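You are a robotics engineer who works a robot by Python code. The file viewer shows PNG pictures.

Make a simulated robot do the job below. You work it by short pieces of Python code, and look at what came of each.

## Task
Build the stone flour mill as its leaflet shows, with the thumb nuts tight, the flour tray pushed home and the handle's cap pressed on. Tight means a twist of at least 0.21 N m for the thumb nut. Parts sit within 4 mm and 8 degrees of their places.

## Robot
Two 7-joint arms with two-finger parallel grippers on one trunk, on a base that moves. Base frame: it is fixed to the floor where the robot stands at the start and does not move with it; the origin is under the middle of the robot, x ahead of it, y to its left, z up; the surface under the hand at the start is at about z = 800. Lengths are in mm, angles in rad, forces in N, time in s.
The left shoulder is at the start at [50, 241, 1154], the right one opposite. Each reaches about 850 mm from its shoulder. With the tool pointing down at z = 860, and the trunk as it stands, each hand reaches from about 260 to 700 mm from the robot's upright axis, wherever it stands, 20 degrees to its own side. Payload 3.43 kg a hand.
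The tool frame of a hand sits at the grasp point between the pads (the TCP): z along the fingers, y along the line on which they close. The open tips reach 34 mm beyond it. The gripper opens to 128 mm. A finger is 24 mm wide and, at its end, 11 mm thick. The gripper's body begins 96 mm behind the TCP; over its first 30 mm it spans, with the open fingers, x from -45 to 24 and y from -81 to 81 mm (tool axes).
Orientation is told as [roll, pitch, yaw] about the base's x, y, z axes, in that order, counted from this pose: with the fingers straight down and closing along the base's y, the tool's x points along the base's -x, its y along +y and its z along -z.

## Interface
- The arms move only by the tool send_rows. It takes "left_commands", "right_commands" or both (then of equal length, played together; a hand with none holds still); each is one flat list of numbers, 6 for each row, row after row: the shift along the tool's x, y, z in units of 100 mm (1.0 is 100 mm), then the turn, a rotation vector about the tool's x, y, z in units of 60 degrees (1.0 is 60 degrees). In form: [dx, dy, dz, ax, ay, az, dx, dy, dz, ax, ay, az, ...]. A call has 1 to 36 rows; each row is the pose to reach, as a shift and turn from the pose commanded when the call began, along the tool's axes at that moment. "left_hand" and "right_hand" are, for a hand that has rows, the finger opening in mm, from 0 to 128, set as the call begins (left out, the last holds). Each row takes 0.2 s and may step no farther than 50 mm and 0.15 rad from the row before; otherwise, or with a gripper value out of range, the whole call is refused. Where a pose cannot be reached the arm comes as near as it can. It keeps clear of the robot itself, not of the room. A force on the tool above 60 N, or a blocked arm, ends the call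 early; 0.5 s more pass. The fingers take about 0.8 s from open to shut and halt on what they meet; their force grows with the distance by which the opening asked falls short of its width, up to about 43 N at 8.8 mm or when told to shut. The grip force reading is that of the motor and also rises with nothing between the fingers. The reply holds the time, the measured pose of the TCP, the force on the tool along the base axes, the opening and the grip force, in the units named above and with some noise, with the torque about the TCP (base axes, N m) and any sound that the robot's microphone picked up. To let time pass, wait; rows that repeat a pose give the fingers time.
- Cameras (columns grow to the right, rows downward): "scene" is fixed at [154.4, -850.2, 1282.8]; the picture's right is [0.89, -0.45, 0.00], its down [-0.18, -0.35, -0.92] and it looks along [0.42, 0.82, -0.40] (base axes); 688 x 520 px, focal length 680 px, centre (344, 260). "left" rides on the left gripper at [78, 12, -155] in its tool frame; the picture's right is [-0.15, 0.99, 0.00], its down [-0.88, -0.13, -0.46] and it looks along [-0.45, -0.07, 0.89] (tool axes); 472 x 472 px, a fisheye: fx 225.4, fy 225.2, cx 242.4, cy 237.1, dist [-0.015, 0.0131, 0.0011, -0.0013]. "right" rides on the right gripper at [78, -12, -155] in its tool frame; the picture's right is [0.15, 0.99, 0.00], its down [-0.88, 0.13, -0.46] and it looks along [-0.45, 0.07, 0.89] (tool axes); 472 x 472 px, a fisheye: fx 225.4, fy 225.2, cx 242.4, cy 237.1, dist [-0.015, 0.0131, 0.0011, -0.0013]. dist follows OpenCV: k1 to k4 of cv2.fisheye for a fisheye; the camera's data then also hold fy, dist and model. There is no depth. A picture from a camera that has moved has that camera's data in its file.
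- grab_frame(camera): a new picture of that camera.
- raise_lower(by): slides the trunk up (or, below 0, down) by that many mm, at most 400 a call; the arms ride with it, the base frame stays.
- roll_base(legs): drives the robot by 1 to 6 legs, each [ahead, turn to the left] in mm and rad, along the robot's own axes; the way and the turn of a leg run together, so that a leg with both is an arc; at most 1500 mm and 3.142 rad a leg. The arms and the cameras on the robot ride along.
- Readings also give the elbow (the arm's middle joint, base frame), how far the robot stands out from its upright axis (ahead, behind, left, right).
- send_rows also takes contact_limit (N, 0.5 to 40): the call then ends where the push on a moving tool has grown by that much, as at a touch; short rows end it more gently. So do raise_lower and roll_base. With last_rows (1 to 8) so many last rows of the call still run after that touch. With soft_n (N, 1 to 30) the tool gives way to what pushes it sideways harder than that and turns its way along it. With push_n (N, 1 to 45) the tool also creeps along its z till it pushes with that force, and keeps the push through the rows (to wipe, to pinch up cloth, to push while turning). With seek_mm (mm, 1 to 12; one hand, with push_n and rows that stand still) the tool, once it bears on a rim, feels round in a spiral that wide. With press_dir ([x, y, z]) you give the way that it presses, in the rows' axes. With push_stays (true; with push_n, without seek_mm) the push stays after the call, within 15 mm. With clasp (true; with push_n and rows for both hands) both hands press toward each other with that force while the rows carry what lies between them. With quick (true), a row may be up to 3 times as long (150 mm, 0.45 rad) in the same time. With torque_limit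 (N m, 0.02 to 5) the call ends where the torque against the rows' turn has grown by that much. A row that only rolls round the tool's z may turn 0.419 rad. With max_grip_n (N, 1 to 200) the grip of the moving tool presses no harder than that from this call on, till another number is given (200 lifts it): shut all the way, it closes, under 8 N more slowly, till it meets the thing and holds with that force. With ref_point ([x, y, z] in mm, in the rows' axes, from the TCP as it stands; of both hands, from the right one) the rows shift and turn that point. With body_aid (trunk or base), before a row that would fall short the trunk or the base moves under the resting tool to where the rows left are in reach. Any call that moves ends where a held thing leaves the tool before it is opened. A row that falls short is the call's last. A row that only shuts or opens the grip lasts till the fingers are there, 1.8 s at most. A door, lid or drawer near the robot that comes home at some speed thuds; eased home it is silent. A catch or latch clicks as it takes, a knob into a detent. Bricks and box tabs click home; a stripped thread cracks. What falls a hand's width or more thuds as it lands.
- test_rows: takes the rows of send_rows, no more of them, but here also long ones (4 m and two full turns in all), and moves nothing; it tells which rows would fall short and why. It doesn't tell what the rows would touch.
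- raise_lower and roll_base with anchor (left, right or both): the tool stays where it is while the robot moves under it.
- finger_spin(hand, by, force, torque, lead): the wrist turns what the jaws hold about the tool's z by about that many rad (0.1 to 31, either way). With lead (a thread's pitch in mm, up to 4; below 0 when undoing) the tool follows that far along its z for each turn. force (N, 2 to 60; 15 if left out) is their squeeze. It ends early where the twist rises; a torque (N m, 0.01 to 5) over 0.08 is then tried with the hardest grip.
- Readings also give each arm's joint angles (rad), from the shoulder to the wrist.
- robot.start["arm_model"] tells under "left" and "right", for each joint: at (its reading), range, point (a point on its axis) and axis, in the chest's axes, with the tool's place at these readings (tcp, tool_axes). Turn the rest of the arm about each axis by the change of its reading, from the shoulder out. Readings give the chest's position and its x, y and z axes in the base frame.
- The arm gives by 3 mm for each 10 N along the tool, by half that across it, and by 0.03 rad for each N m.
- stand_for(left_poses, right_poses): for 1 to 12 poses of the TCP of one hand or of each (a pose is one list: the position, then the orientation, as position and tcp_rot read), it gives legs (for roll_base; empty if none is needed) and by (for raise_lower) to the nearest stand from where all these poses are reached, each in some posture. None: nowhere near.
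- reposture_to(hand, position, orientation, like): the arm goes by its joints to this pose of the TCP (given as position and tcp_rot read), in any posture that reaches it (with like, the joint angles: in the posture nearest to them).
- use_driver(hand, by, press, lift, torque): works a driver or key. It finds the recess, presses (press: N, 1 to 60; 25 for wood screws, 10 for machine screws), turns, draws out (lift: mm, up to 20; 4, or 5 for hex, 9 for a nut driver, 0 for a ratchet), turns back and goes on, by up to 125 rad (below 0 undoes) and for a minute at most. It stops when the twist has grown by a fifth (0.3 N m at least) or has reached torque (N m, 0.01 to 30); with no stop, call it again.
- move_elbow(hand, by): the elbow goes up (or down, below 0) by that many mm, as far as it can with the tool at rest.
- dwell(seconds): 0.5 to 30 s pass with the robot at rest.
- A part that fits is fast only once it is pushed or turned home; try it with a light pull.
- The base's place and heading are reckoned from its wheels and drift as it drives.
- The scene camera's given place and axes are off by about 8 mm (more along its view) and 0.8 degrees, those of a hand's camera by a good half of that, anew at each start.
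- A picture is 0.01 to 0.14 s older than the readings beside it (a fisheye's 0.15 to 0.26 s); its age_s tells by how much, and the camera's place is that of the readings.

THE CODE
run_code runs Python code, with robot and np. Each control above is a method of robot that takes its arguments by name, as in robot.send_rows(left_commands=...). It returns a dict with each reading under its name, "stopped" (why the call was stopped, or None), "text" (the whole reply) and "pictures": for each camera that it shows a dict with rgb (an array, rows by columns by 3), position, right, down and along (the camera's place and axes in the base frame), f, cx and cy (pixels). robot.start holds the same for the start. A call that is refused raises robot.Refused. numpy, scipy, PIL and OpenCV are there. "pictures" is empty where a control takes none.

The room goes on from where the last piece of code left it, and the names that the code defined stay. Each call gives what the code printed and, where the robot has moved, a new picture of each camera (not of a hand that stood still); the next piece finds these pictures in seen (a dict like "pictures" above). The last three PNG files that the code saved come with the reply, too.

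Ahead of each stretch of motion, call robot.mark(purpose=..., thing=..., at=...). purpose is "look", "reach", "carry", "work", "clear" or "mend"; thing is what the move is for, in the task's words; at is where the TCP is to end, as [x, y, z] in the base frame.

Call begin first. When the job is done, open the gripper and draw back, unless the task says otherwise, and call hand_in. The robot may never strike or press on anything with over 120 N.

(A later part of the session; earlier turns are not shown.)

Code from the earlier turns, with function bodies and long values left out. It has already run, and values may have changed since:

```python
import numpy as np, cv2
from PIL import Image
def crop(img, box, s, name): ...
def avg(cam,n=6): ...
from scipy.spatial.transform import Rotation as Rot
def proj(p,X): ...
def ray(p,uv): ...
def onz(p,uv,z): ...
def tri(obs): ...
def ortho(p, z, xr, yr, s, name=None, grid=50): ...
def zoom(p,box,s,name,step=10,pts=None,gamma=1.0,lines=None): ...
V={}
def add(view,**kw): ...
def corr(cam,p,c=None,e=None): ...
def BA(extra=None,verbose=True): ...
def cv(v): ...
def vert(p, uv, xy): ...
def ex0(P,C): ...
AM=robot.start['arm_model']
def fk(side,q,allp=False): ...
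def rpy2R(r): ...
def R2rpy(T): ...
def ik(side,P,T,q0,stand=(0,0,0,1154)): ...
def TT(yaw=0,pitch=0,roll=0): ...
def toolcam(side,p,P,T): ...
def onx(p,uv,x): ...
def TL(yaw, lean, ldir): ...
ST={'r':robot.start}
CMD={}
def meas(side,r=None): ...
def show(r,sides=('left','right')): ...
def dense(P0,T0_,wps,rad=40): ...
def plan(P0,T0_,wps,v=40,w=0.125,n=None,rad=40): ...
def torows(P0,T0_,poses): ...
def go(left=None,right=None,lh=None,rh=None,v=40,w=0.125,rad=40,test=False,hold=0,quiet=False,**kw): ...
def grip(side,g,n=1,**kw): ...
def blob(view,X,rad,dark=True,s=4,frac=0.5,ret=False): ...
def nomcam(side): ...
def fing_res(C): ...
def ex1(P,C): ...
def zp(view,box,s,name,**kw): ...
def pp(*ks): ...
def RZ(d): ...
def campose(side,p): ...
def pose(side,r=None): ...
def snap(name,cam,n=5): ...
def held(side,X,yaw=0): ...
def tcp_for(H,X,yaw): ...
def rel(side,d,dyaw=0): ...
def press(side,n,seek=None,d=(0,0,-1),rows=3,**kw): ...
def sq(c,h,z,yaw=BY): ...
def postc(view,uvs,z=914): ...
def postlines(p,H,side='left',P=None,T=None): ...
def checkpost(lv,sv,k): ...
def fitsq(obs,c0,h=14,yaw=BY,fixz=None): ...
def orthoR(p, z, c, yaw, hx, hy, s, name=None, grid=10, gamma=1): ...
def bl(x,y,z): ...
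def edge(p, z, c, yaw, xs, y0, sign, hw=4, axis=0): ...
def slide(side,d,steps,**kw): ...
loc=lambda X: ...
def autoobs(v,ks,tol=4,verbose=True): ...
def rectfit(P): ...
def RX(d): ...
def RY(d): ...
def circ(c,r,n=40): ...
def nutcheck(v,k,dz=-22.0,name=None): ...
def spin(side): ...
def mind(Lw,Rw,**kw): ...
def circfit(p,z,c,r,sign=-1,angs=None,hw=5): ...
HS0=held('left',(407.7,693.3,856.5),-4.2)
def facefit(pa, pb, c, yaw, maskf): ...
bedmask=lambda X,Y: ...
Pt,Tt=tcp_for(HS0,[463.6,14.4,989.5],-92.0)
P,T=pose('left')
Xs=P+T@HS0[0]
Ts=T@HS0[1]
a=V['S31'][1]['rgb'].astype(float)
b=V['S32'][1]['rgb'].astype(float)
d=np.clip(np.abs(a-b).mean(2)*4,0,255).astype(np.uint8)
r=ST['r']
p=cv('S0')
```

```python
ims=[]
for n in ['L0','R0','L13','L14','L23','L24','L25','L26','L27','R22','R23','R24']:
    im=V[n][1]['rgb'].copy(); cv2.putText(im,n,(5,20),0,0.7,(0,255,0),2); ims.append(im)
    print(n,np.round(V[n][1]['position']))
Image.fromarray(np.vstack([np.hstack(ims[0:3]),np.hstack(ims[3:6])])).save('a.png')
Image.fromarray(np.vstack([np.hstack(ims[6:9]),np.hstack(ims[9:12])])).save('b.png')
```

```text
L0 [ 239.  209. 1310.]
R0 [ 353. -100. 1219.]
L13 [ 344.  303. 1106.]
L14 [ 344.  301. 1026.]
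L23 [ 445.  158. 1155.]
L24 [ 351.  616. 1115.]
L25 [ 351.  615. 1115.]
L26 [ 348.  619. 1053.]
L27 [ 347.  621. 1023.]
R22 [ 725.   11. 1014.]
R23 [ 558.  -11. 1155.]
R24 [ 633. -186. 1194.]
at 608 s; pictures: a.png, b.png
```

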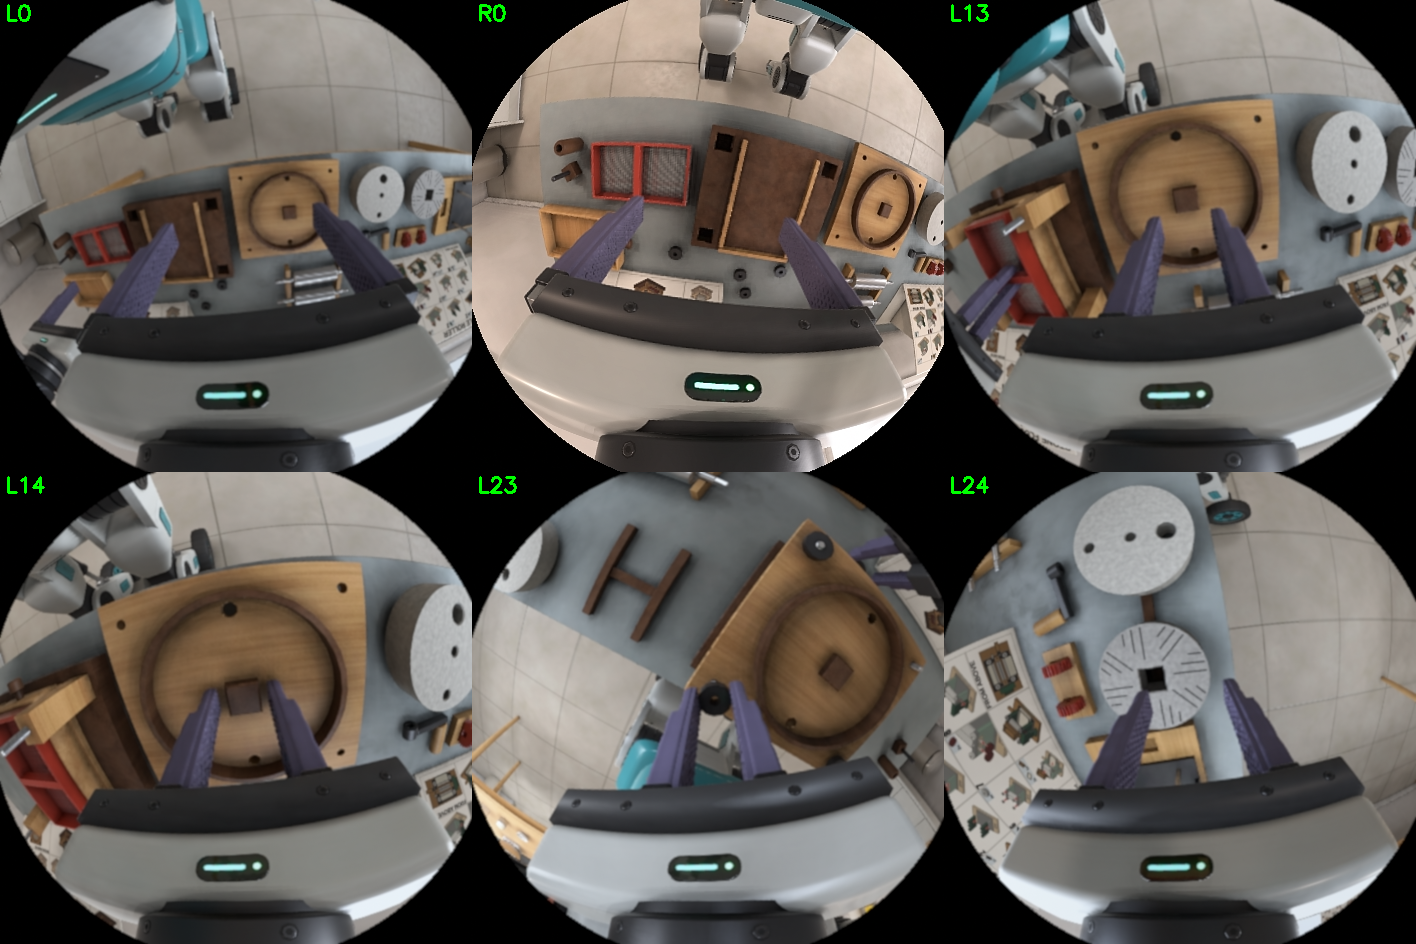

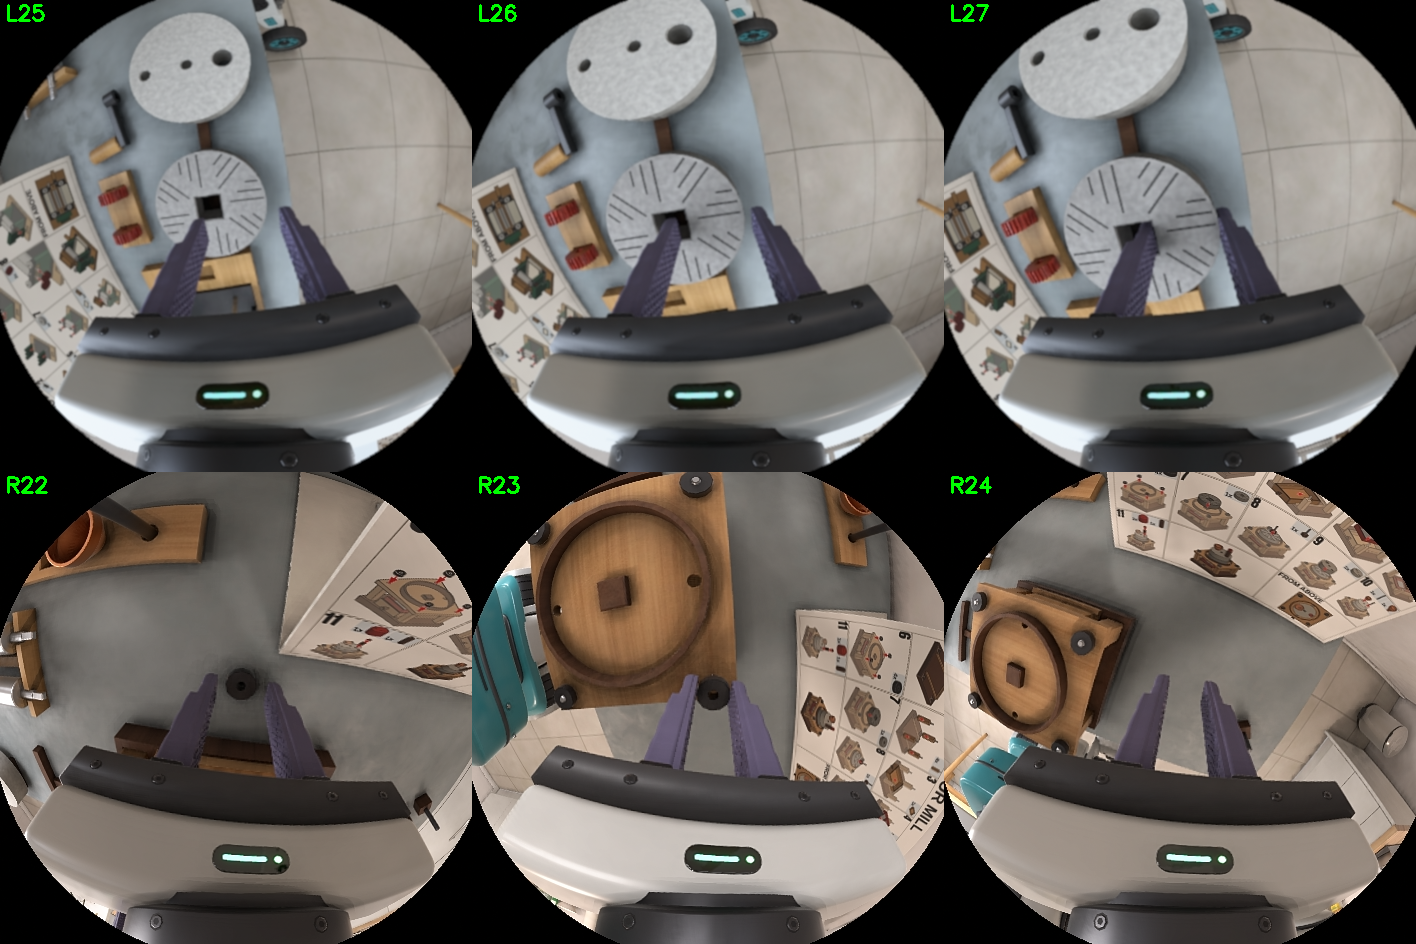

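```python
qL=np.array(ST['r']['left_joint angles']); qR=np.array(ST['r']['right_joint angles'])
def claspposes(C,ang,zt,g=70,lean=6,back=0):
    # ang: heading from the stone's centre to the LEFT hand; zt: z of the finger tips
    out={}
    for side,a in(('left',ang),('right',ang+180)):
        u=RZ(a)@[1,0,0]; T=TL(a-180,lean,a+180)
        rc=np.sqrt(70**2-(g/2)**2)+back
        tip=np.array([C[0],C[1],zt])+u*rc
        out[side]=(tip-T@np.array([-12,0,34]),T)
    return out
for h in(0,20,30,40,50,60):
  for ang in (90+h-15,90+h,90+h+15,90+h+30):
    cp=claspposes((396,517),ang,840)
    o=[]
    for s,q0 in(('left',[1.6,.5,-1.4,1.6,-1.4,1.7,-1.0]),('right',[1.6,.5,-1.4,1.6,-1.4,1.7,-1.0])):
        best=None
        for j7 in(-2,0,2):
            q=np.array(q0); q[6]=j7
            res=ik(s,*cp[s],q,stand=(118.6,0,np.radians(h),1154))
            if best is None or res[1]<best[1]-0.01: best=res
        o.append(f"{s} e{best[1]:.1f} q{np.round(best[0],1)} el{np.round(best[2])}")
    print(h,ang,*o)
```

```text
0 75 left e0.0 q[ 1.4  1.8 -1.6  1.6 -1.5  1.4  1.1] el[ 133.  550. 1158.] right e186.6 q[ 1.3 -0.4 -1.6  1.4 -2.   1.2 -2.7] el[ 436. -110. 1066.]
0 90 left e0.0 q[ 1.4  1.8 -1.6  1.7 -1.4  1.4  1.4] el[ 109.  546. 1161.] right e181.8 q[ 1.3 -0.4 -1.6  1.4 -1.9  1.2 -3. ] el[ 439. -110. 1075.]
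0 105 left e0.0 q[ 1.5  1.9 -1.7  1.7 -1.5  1.4  1.6] el[  83.  540. 1159.] right e183.3 q[ 1.3 -0.4 -1.6  1.3 -1.8  1.1  3. ] el[ 440. -110. 1079.]
0 120 left e0.0 q[ 1.5  2.  -1.7  1.8 -1.5  1.4  1.9] el[  59.  532. 1160.] right e191.0 q[ 1.3 -0.4 -1.6  1.3 -1.8  1.1  2.7] el[ 442. -110. 1085.]
20 95 left e0.0 q[ 1.4  1.2 -1.5  1.4 -1.5  1.5  1.5] el[  95.  554. 1138.] right e88.7 q[ 1.4 -0.4 -1.6  1.1 -1.7  1.3 -3. ] el[ 465.    9. 1114.]
20 110 left e0.0 q[ 1.4  1.3 -1.5  1.6 -1.5  1.4  1.8] el[  68.  554. 1141.] right e90.5 q[ 1.4 -0.4 -1.6  1.  -1.7  1.3  2.9] el[ 465.    9. 1113.]
20 125 left e0.0 q[ 1.4  1.4 -1.5  1.7 -1.5  1.4  2.1] el[  44.  552. 1144.] right e99.1 q[ 1.4 -0.4 -1.6  0.9 -1.7  1.2  2.6] el[ 465.    9. 1115.]
20 140 left e0.0 q[ 1.4  1.5 -1.6  1.8 -1.5  1.4  2.4] el[  23.  548. 1147.] right e113.1 q[ 1.4 -0.4 -1.6  0.9 -1.6  1.2  2.3] el[ 465.    9. 1117.]
30 105 left e0.0 q[ 1.4  1.  -1.5  1.3 -1.5  1.5  1.6] el[  79.  541. 1129.] right e43.3 q[ 1.4 -0.4 -1.5  0.8 -1.7  1.4  3. ] el[ 459.   69. 1116.]
30 120 left e0.0 q[ 1.4  1.1 -1.5  1.5 -1.5  1.5  1.9] el[  52.  543. 1130.] right e47.4 q[ 1.5 -0.4 -1.6  0.8 -1.6  1.3  2.7] el[ 459.   70. 1122.]
30 135 left e0.0 q[ 1.4  1.1 -1.5  1.6 -1.6  1.4  2.3] el[  28.  543. 1132.] right e59.9 q[ 1.5 -0.4 -1.6  0.7 -1.6  1.3  2.4] el[ 459.   70. 1123.]
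30 150 left e0.0 q[ 1.4  1.2 -1.5  1.7 -1.6  1.4  2.6] el[  10.  542. 1133.] right e76.9 q[ 1.5 -0.4 -1.6  0.7 -1.6  1.3  2.1] el[ 459.   70. 1124.]
40 115 left e0.0 q[ 1.4  0.7 -1.5  1.2 -1.5  1.5  1.8] el[  67.  519. 1124.] right e0.0 q[ 1.5 -0.4 -1.6  0.6 -1.6  1.4  2.8] el[ 447.  125. 1124.]
40 130 left e0.0 q[ 1.4  0.8 -1.5  1.3 -1.6  1.5  2.1] el[  39.  524. 1123.] right e9.6 q[ 1.5 -0.4 -1.6  0.5 -1.6  1.4  2.4] el[ 442.  128. 1127.]
40 145 left e0.0 q[ 1.4  0.9 -1.5  1.5 -1.6  1.4  2.4] el[  17.  526. 1123.] right e26.0 q[ 1.5 -0.4 -1.6  0.5 -1.6  1.4  2.1] el[ 442.  128. 1128.]
40 160 left e0.0 q[ 1.4  0.9 -1.5  1.6 -1.6  1.4  2.8] el[   2.  526. 1122.] right e45.4 q[ 1.5 -0.4 -1.6  0.4 -1.5  1.4  1.8] el[ 442.  128. 1128.]
50 125 left e0.0 q[ 1.5  0.5 -1.5  1.  -1.6  1.5  1.9] el[  59.  488. 1123.] right e0.0 q[ 1.4 -0.  -1.5  0.9 -1.7  1.5  2.8] el[ 508.  139. 1116.]
50 140 left e0.0 q[ 1.4  0.5 -1.5  1.2 -1.6  1.5  2.2] el[  31.  495. 1119.] right e0.0 q[ 1.5 -0.1 -1.5  0.7 -1.6  1.4  2.4] el[ 488.  152. 1124.]
50 155 left e0.0 q[ 1.4  0.6 -1.5  1.4 -1.6  1.5  2.6] el[  10.  499. 1119.] right e0.6 q[ 1.5 -0.4 -1.5  0.2 -1.5  1.5  1.8] el[ 415.  182. 1130.]
50 170 left e0.0 q[ 1.4  0.7 -1.5  1.5 -1.7  1.4  2.9] el[  -2.  500. 1116.] right e21.2 q[ 1.5 -0.4 -1.6  0.1 -1.5  1.5  1.6] el[ 415.  182. 1131.]
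60 135 left e0.0 q[ 1.5  0.2 -1.5  0.8 -1.6  1.5  1.9] el[  60.  447. 1124.] right e0.0 q[ 1.5  0.2 -1.5  1.1 -1.6  1.4  2.7] el[ 553.  158. 1119.]
60 150 left e0.0 q[ 1.5  0.3 -1.5  1.  -1.6  1.5  2.3] el[  29.  458. 1119.] right e0.0 q[ 1.5  0.2 -1.5  0.9 -1.6  1.5  2.3] el[ 536.  171. 1120.]
60 165 left e0.0 q[ 1.4  0.3 -1.5  1.2 -1.6  1.4  2.7] el[   9.  463. 1118.] right e0.0 q[ 1.5  0.1 -1.5  0.7 -1.6  1.5  1.9] el[ 506.  191. 1125.]
60 180 left e0.0 q[ 1.8  0.3 -2.2  1.3 -1.2  1.1  3. ] el[  24.  454. 1220.] right e1.6 q[ 1.5 -0.2 -1.5  0.1 -1.5  1.5  1.4] el[ 426.  223. 1130.]
at 608 s; pictures: none, as the robot has not moved
```

```python
CMD['left']=pose('left')
Lw=[rel('left',[0,0,62]),(np.array([470,230,1085.]),TL(90,28,-90))]
Rw=[(np.array([470,-360,1010.]),TT(208)),(np.array([454,-384,935.]),TT(211))]
Lw[0]=Lw[0]+(15,)
go(left=Lw,right=Rw,test=True)
robot.mark(purpose='clear',thing='bed stone',at=[470,230,1085])
grip('left',61)
p=robot.grab_frame(camera='left')
```

```text
17 rows; every row is in reach
t 609.1 stopped: None
left [464.8, 59.7, 991.0] rpy [-0.1  0.1 -2.1] F [0.6, -0.1, -0.5] M [-0.04, 0.0, 0.01] gap 61.2 grip 0.0 q [ 1.66  0.45 -1.43  2.03 -1.42  1.7  -1.58]
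  > left joints allow a turn about the tool's z of: [1.396, -5.411]
at 609 s; pictures: scene, left
```

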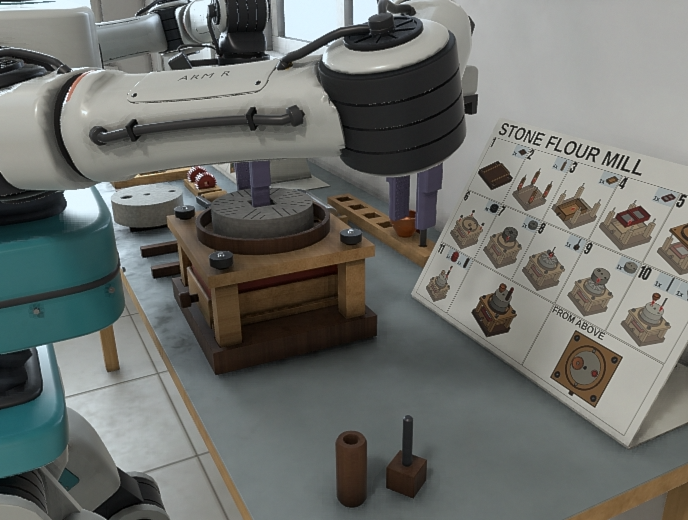

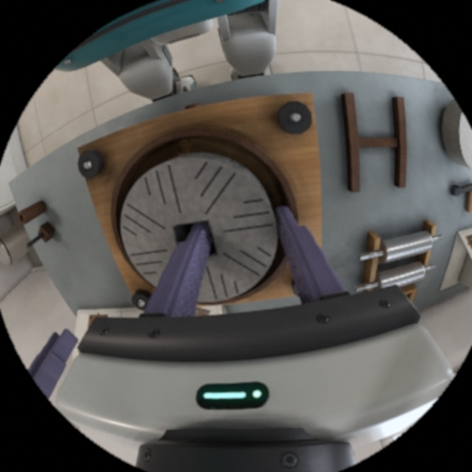

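```python
robot.mark(purpose='reach',thing='spindle',at=[454,-384,935])
r=go(left=Lw,right=Rw,hold=3)
snap('S33','scene'); snap('L32','left'); snap('R26','right')
p=cv('R26')
zoom(p,(150,120,330,300),5,'a.png',lines=[proj(p,sq([454,-384],14.2,827.5,31)),proj(p,circ([454,-384,879],5)),proj(p,circ([397.7,-374.7,871],13))],gamma=0.7)
```

```text
left err [ 0.3 -1.2  0. ] [-0.13  0.15 -0.01]
right err [-0.5  0.9 -0.9] [ 0.17  0.17 -0.37]
t 613.2 stopped: None
left [470.3, 228.8, 1085.0] rpy [ 0.2 28.1 90.1] F [-0.2, 0.3, 0.2] M [0.0, 0.0, -0.04] gap 61.2 grip 0.1 q [ 1.77  1.3  -1.32  2.08 -0.98  1.55 -0.68]
right [453.5, -383.1, 934.1] rpy [-2.000e-01 -1.000e-01 -1.494e+02] F [0.7, 0.2, 0.5] M [0.0, 0.02, 0.04] gap 30.2 grip 0.0 q [ 1.47  1.52 -1.43  2.17 -1.55  1.61  0.12]
  > left joints allow a turn about the tool's z of: [2.269, -3.665]
  > right joints allow a turn about the tool's z of: [2.793, -2.967]
at 613 s; pictures: scene, right, left, a.png
```

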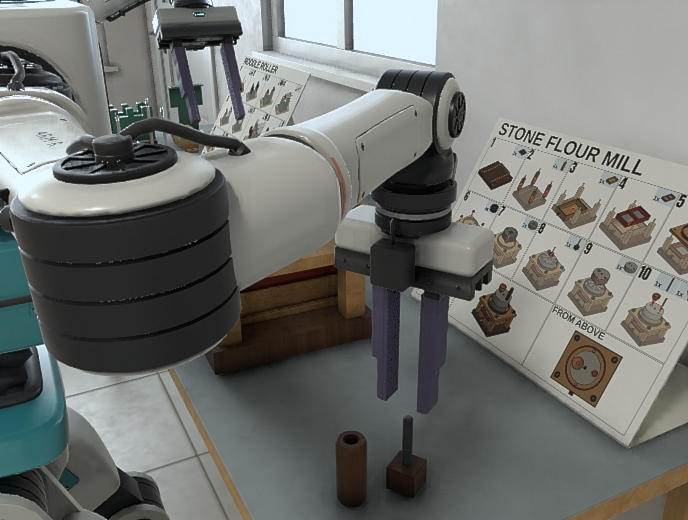

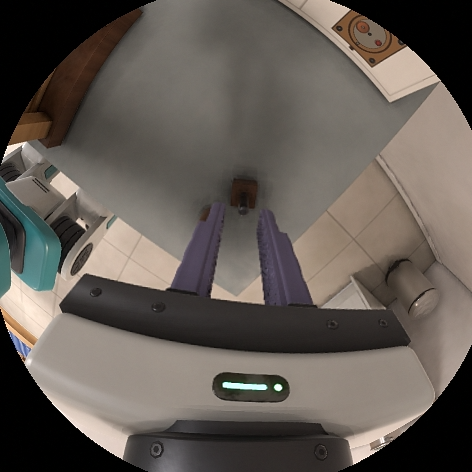

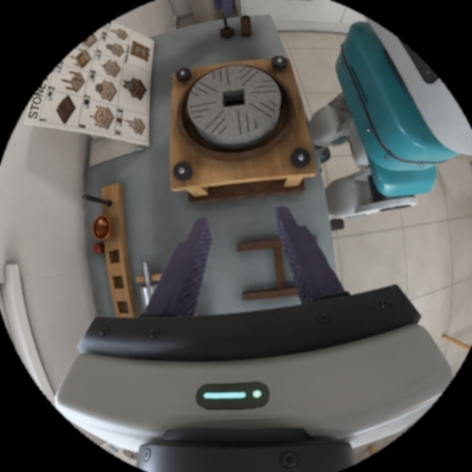

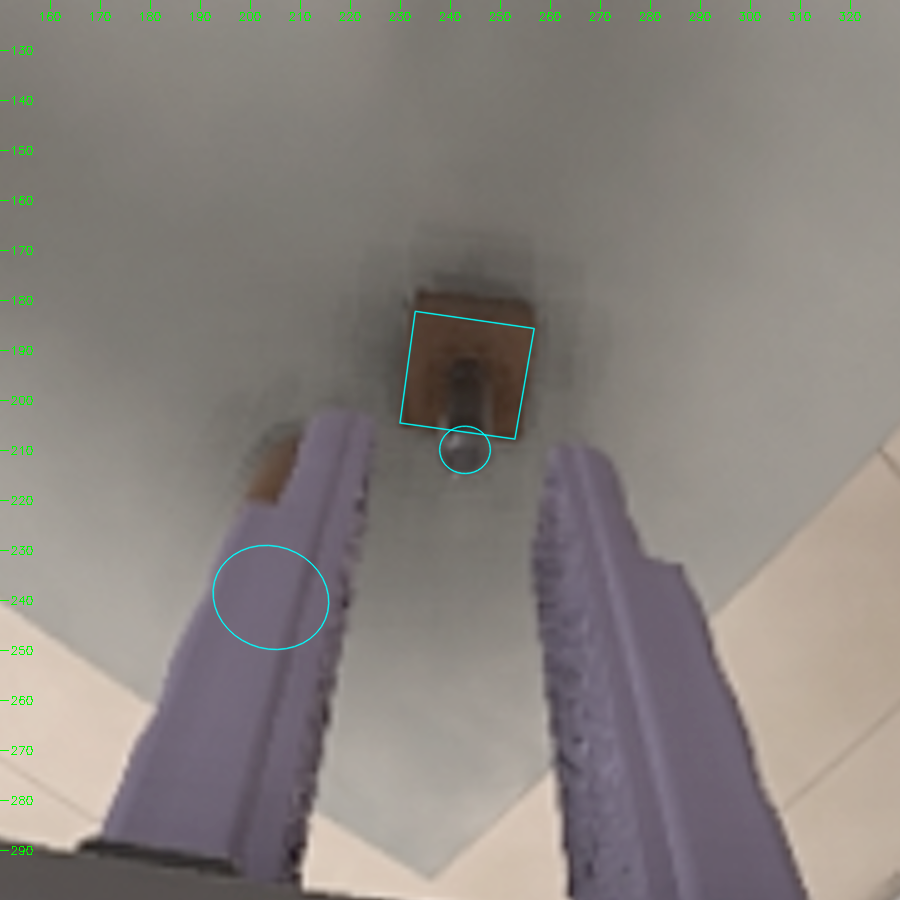

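```python
p=cv('R26'); a=orthoR(p,827.5,[454,-384],31,30,30,14,grid=5,gamma=0.6)
ps=cv('S33'); b=orthoR(ps,827.5,[454,-384],31,30,30,14,grid=5,gamma=0.6)
Image.fromarray(np.hstack([a,b])).save('a.png')
def boxlines(c,h,z0,z1,yaw):
    A=sq(c,h,z0,yaw);B=sq(c,h,z1,yaw); return [A,B]+[np.array([A[i],B[i]]) for i in range(4)]
zoom(ps,(370,400,445,510),8,'b.png',lines=[proj(ps,L) for L in boxlines([454,-384],14.2,800,827.5,31)],gamma=0.6)
```

```text
at 613 s; pictures: a.png, b.png
```

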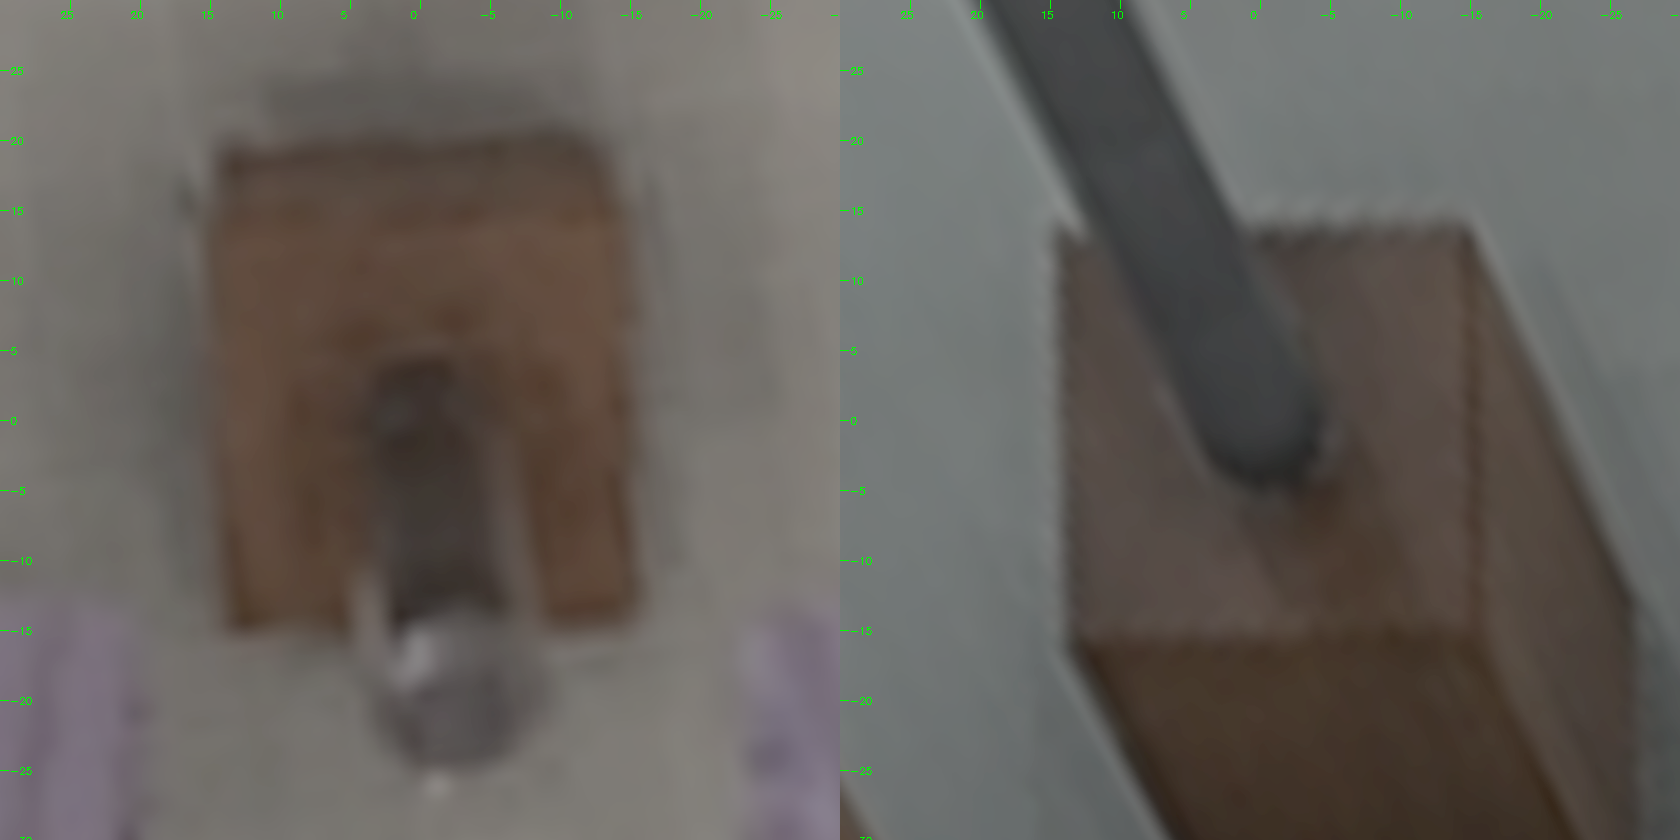

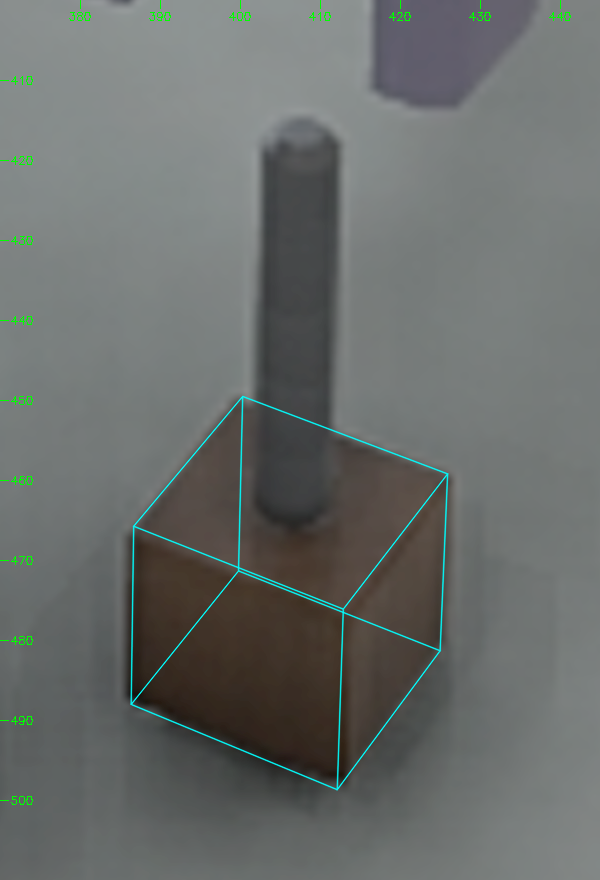

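```python
robot.mark(purpose='reach',thing='spindle',at=[453.8,-384.7,871])
r=go(right=[(np.array([453.8,-384.7,871.]),TT(212.6))],v=25,hold=2)
snap('R27','right'); snap('S34','scene')
p=cv('R27'); a=orthoR(p,827.5,[453.8,-384.7],32.6,30,30,12,grid=5,gamma=0.6)
ps=cv('S34'); b=orthoR(ps,827.5,[453.8,-384.7],32.6,30,30,12,grid=5,gamma=0.6)
Image.fromarray(np.hstack([a,b])).save('a.png'); print(pose('right')[0])
```

```text
right err [-0.6  0.9 -0.9] [ 0.12  0.35 -0.48]
t 614.6 stopped: None
right [453.2, -383.8, 870.1] rpy [  -0.3   -0.2 -147.9] F [-0.9, 0.6, -0.3] M [-0.02, 0.0, 0.02] gap 30.2 grip 0.1 q [ 1.33  1.51 -1.52  2.15 -1.68  1.43  0.09]
  > right joints allow a turn about the tool's z of: [2.793, -2.967]
[ 453.08638195 -383.74951382  870.11710382]
at 615 s; pictures: scene, right, a.png
```

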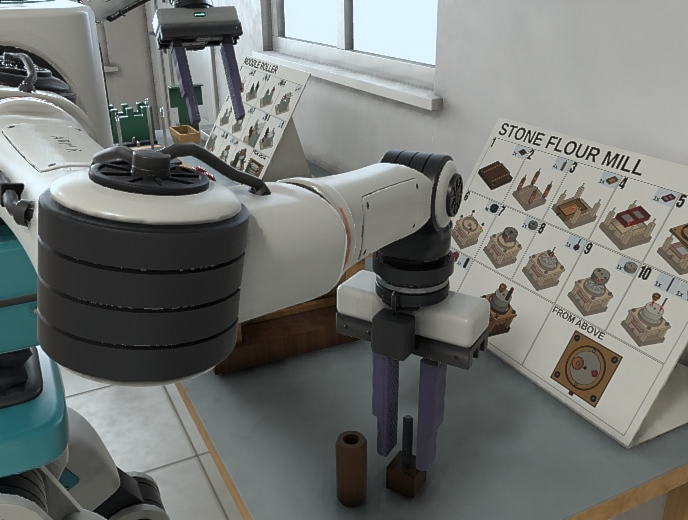

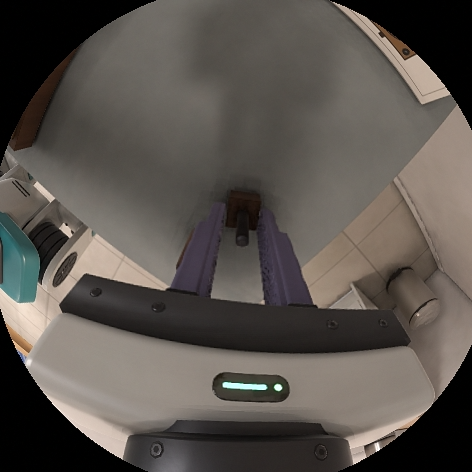

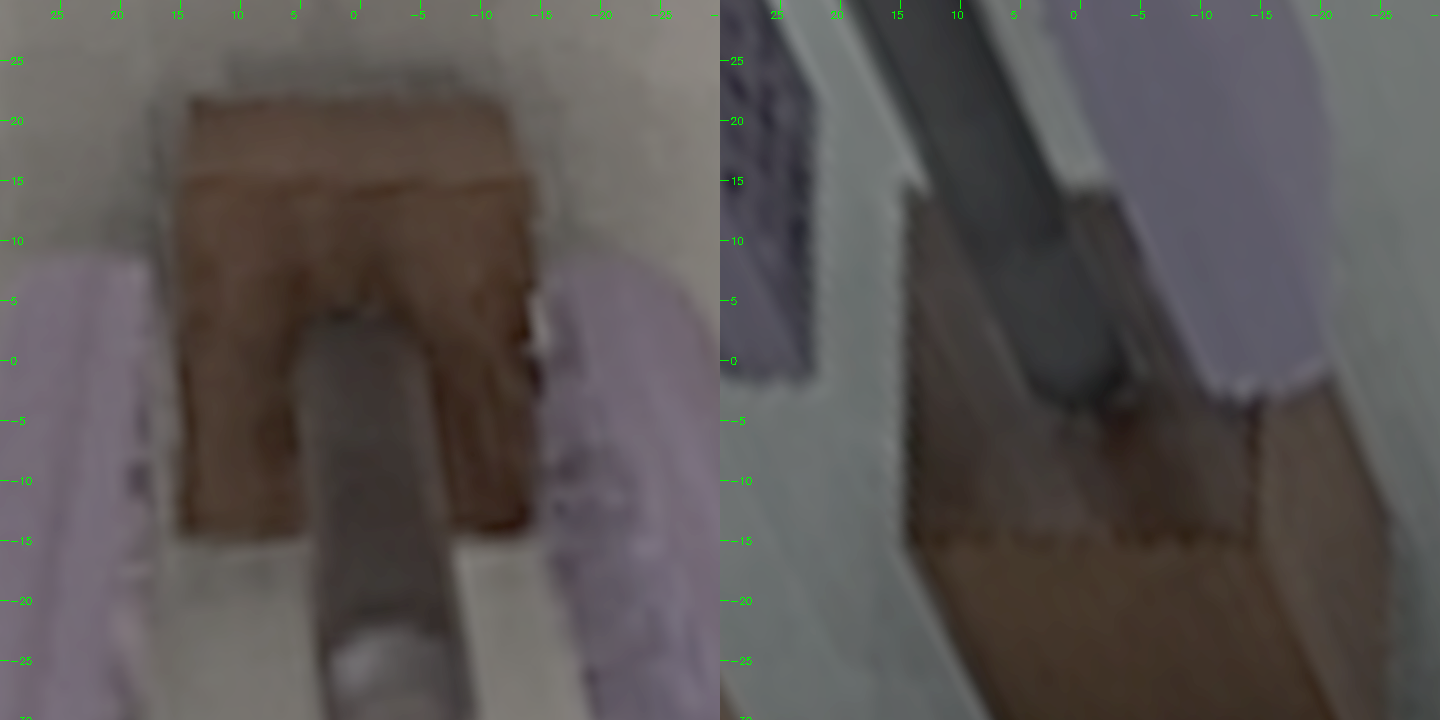

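```python
robot.mark(purpose='reach',thing='spindle',at=[453.8,-384.7,871])
r=grip('right',0,n=2,max_grip_n=200)
snap('R28','right'); snap('S35','scene')
p=cv('R28'); a=orthoR(p,827.5,[453.8,-384.7],32.6,30,30,12,grid=5,gamma=0.6)
ps=cv('S35'); b=orthoR(ps,827.5,[453.8,-384.7],32.6,30,30,12,grid=5,gamma=0.6)
Image.fromarray(np.hstack([a,b])).save('a.png'); print(pose('right')[0])
```

```text
t 615.6 stopped: None
right [453.1, -383.8, 870.0] rpy [  -0.3   -0.2 -147.9] F [1.1, 0.9, 0.0] M [0.03, -0.03, 0.0] gap 8.9 grip 43.1 q [ 1.33  1.51 -1.52  2.15 -1.68  1.43  0.09]
  > right joints allow a turn about the tool's z of: [2.793, -2.967]
[ 453.00136045 -383.77193547  869.99964964]
at 616 s; pictures: scene, right, a.png
```

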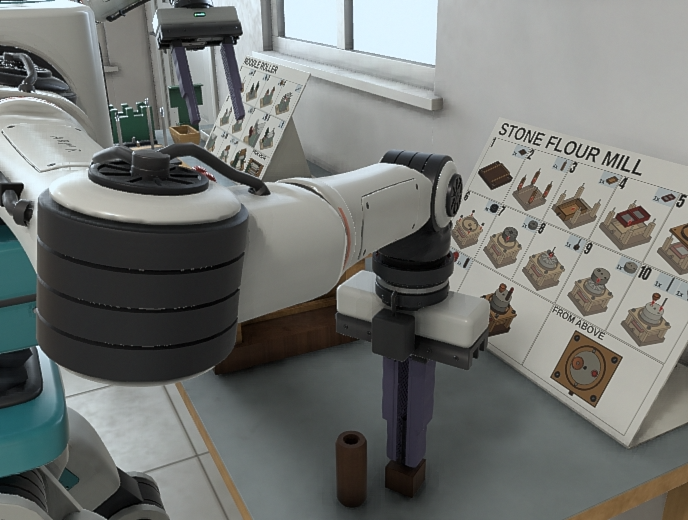

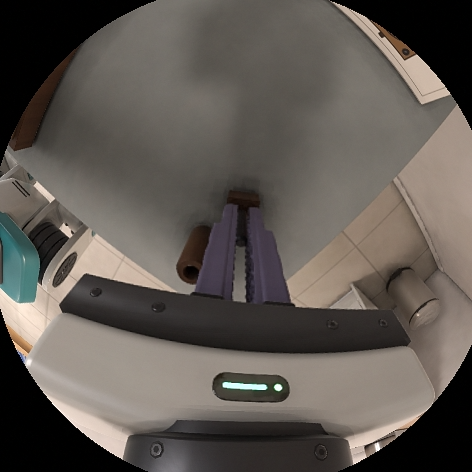

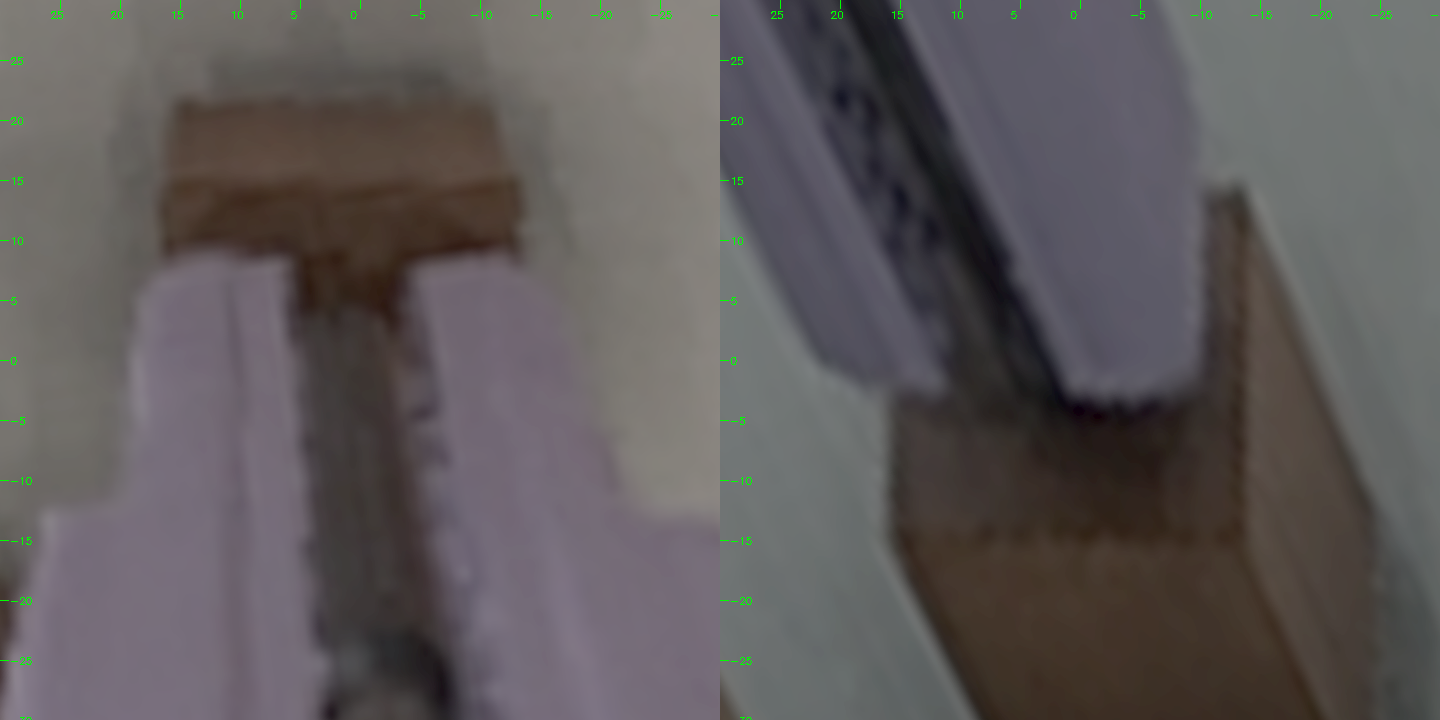

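```python
HP=held('right',[453.0,-383.65,800],32.6)
Pt,Tt=tcp_for(HP,[463.5,15.0,992],87.9); print(Pt,np.degrees(R2rpy(Tt)))
robot.mark(purpose='carry',thing='spindle',at=list(np.round(Pt,1)))
Rw=[rel('right',[0,0,70])+(30,),(np.array([459,-190,1090.]),TT(245)),(Pt+[0,-15,22],Tt,15),(Pt,Tt)]
go(right=Rw,test=True)
r=go(right=Rw,hold=3)
snap('R29','right'); snap('S36','scene'); snap('L33','left')
P,T=pose('right'); Xb=P+T@HP[0]; yb=np.degrees(Rot.from_matrix(T@HP[1]).as_euler('xyz')); print(Xb,yb)
p=cv('R29'); zoom(p,(190,140,300,250),8,'a.png',lines=[proj(p,sq([463.5,15],16,979.3,-2.1))],gamma=0.7)
p=cv('L33'); zoom(p,(200,50,270,120),12,'b.png',lines=[proj(p,sq([463.5,15],16,979.3,-2.1))]+[proj(p,L) for L in boxlines(Xb,15,Xb[2],Xb[2]+27.5,yb[2])],gamma=0.7)
```

```text
[ 463.601023     14.93170312 1061.99964964] [ -0.29953367  -0.18580421 -92.65644019]
15 rows; every row is in reach
right err [1.8 0.7 0.4] [ 0.36 -0.03 -0.39]
t 619.3 stopped: None
right [465.4, 15.6, 1062.4] rpy [ -0.3   0.2 -93. ] F [0.1, 0.5, -1.7] M [0.03, 0.02, -0.01] gap 8.9 grip 43.1 q [ 1.88  0.2  -1.44  1.77 -1.22  1.69  0.1 ]
  > right joints allow a turn about the tool's z of: [3.84, -3.142]
[464.64856164  15.93409942 992.44492193] [ 2.38645007e-02 -3.68467483e-01  8.74376148e+01]
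at 619 s; pictures: scene, right, a.png, b.png
```

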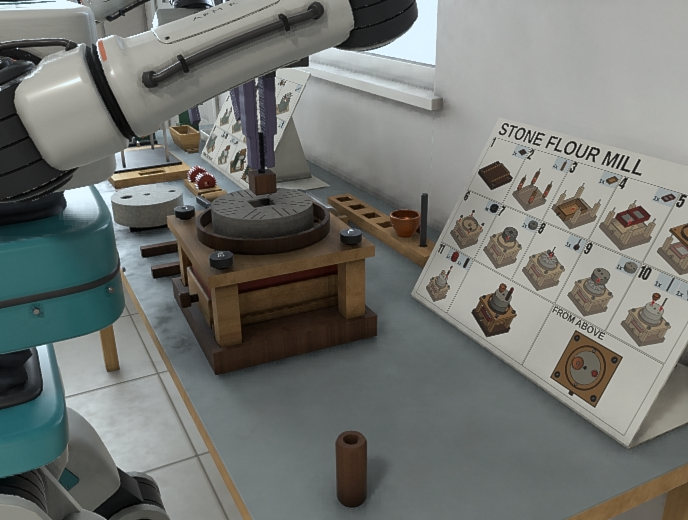

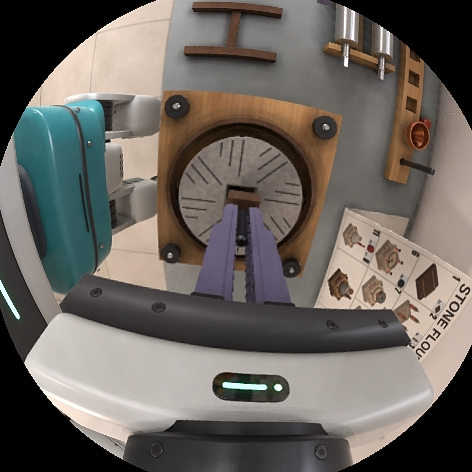

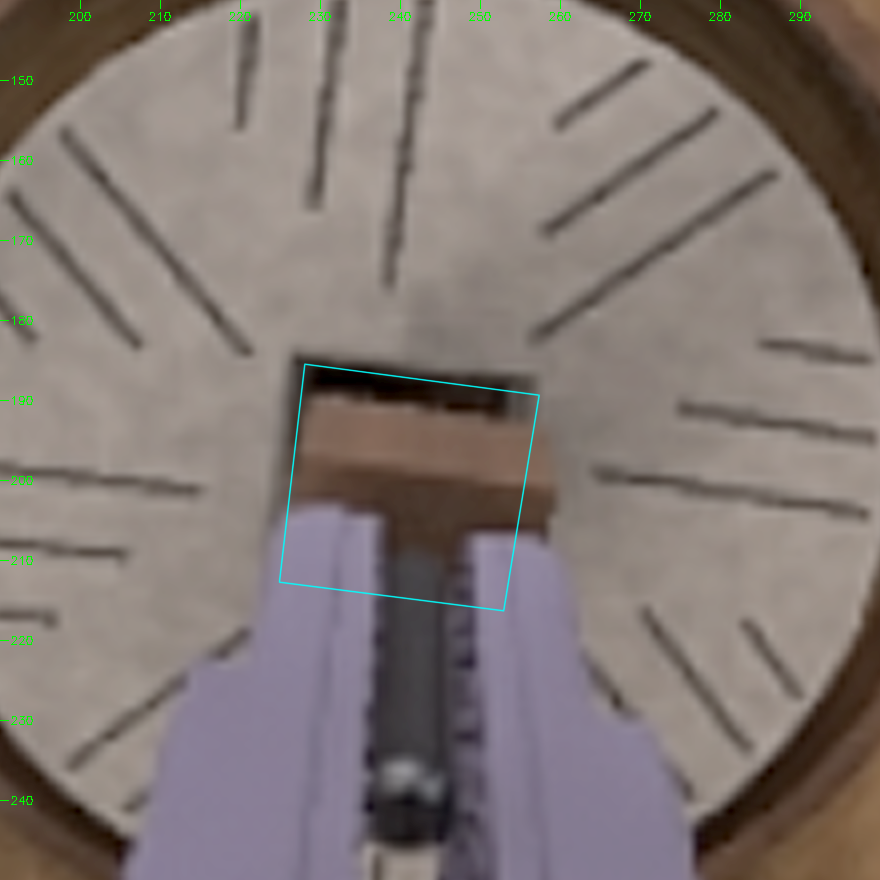

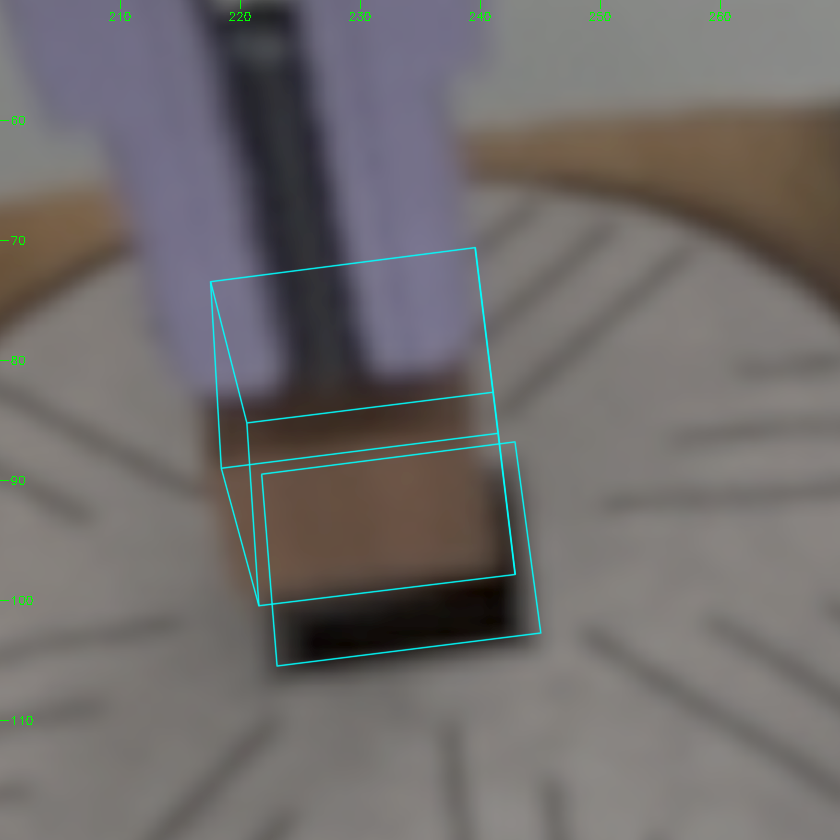

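```python
p=cv('R29')
print('stone',circfit(p,979.3,[463.2,16],70,-1,np.r_[np.arange(-50,235,8)]))
print('ring',circfit(p,959.3,[463.2,16],92,1,np.r_[np.arange(-50,235,8)]))
c=[463.0,16.3]
a=orthoR(p,979.3,c,87.9,28,28,14,grid=4,gamma=0.7)
b=orthoR(p,Xb[2],Xb,87.9,28,28,14,grid=4,gamma=0.7)
Image.fromarray(np.hstack([a,b])).save('a.png')
pl=cv('L33'); print('stoneL',circfit(pl,979.3,[463.2,16],70,-1,np.r_[np.arange(200,250,6),np.arange(290,345,6)]))
ps=cv('S36'); zoom(ps,(235,155,295,215),14,'b.png',lines=[proj(ps,sq(c,16,979.3,-2.1))]+[proj(ps,L) for L in boxlines(Xb,15,Xb[2],Xb[2]+27.5,yb[2])],gamma=0.7)
print(edge(p,979.3,c,87.9,[-8,0,8],16,1,axis=1))
```

```text
stone (array([462.2 ,  16.25,  69.74]), np.float64(0.09))
ring (array([462.66,  15.86,  92.18]), np.float64(0.3))
stoneL (array([464.69,  17.97,  70.66]), np.float64(0.19))
[16.59 15.94 15.98]
at 619 s; pictures: a.png, b.png
```

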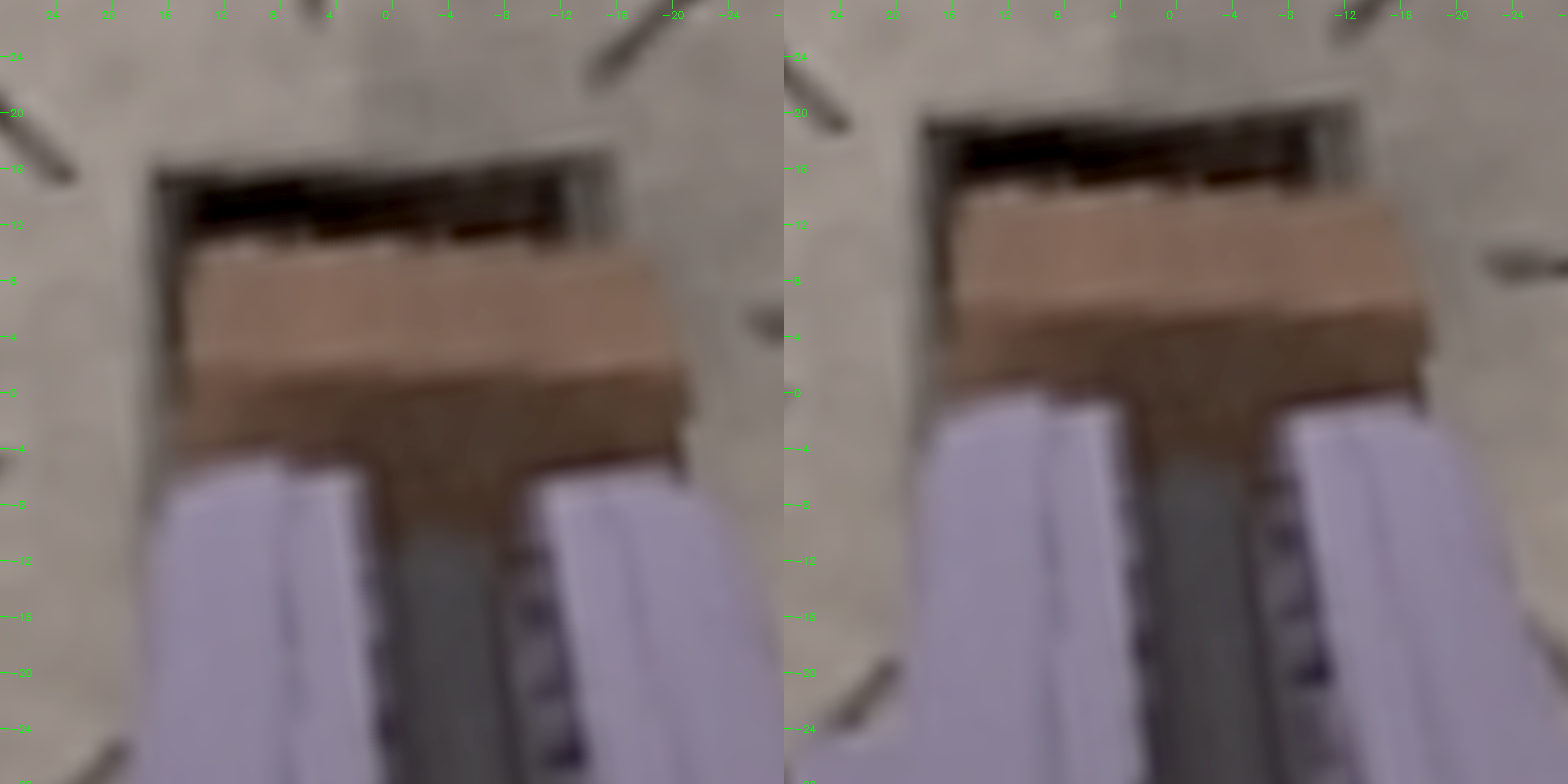

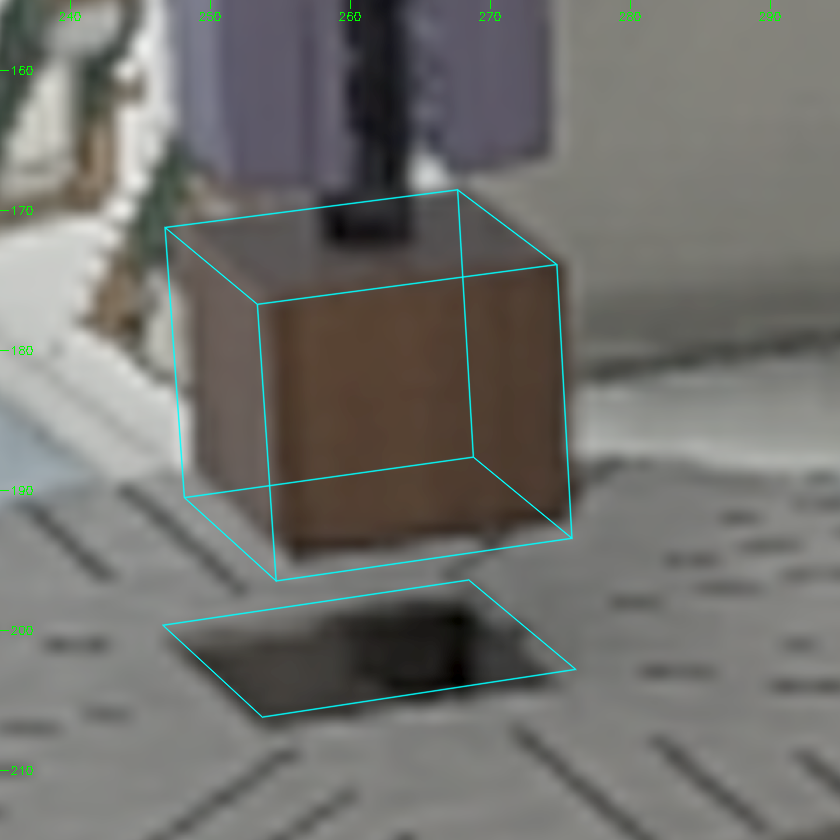

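```python
robot.mark(purpose='carry',thing='spindle',at=[462.4,16,1019.3])
r=go(right=[rel('right',[-2.4,0.5,-6],1.0),rel('right',[-2.4,0.5,-46],1.0)],v=4.5,rad=3,hold=2,contact_limit=6)
P,T=pose('right'); Xb=P+T@HP[0]; yb=np.degrees(Rot.from_matrix(T@HP[1]).as_euler('xyz')); print(Xb,yb)
```

```text
right err [1.8 0.1 3.6] [ 0.29 -0.2  -0.7 ]
t 622.3 stopped: None
right [463.0, 15.5, 1019.6] rpy [ -0.1   0.1 -92.4] F [0.8, 0.1, 4.8] M [-0.07, -0.02, -0.04] gap 8.9 grip 42.8 q [ 1.82  0.21 -1.5   1.83 -1.31  1.62  0.11]
  > right joints allow a turn about the tool's z of: [3.84, -3.142]
[462.86655983  15.7152445  949.44593368] [-0.12544169 -0.32143801 88.22972481]
at 622 s; pictures: scene, right
```

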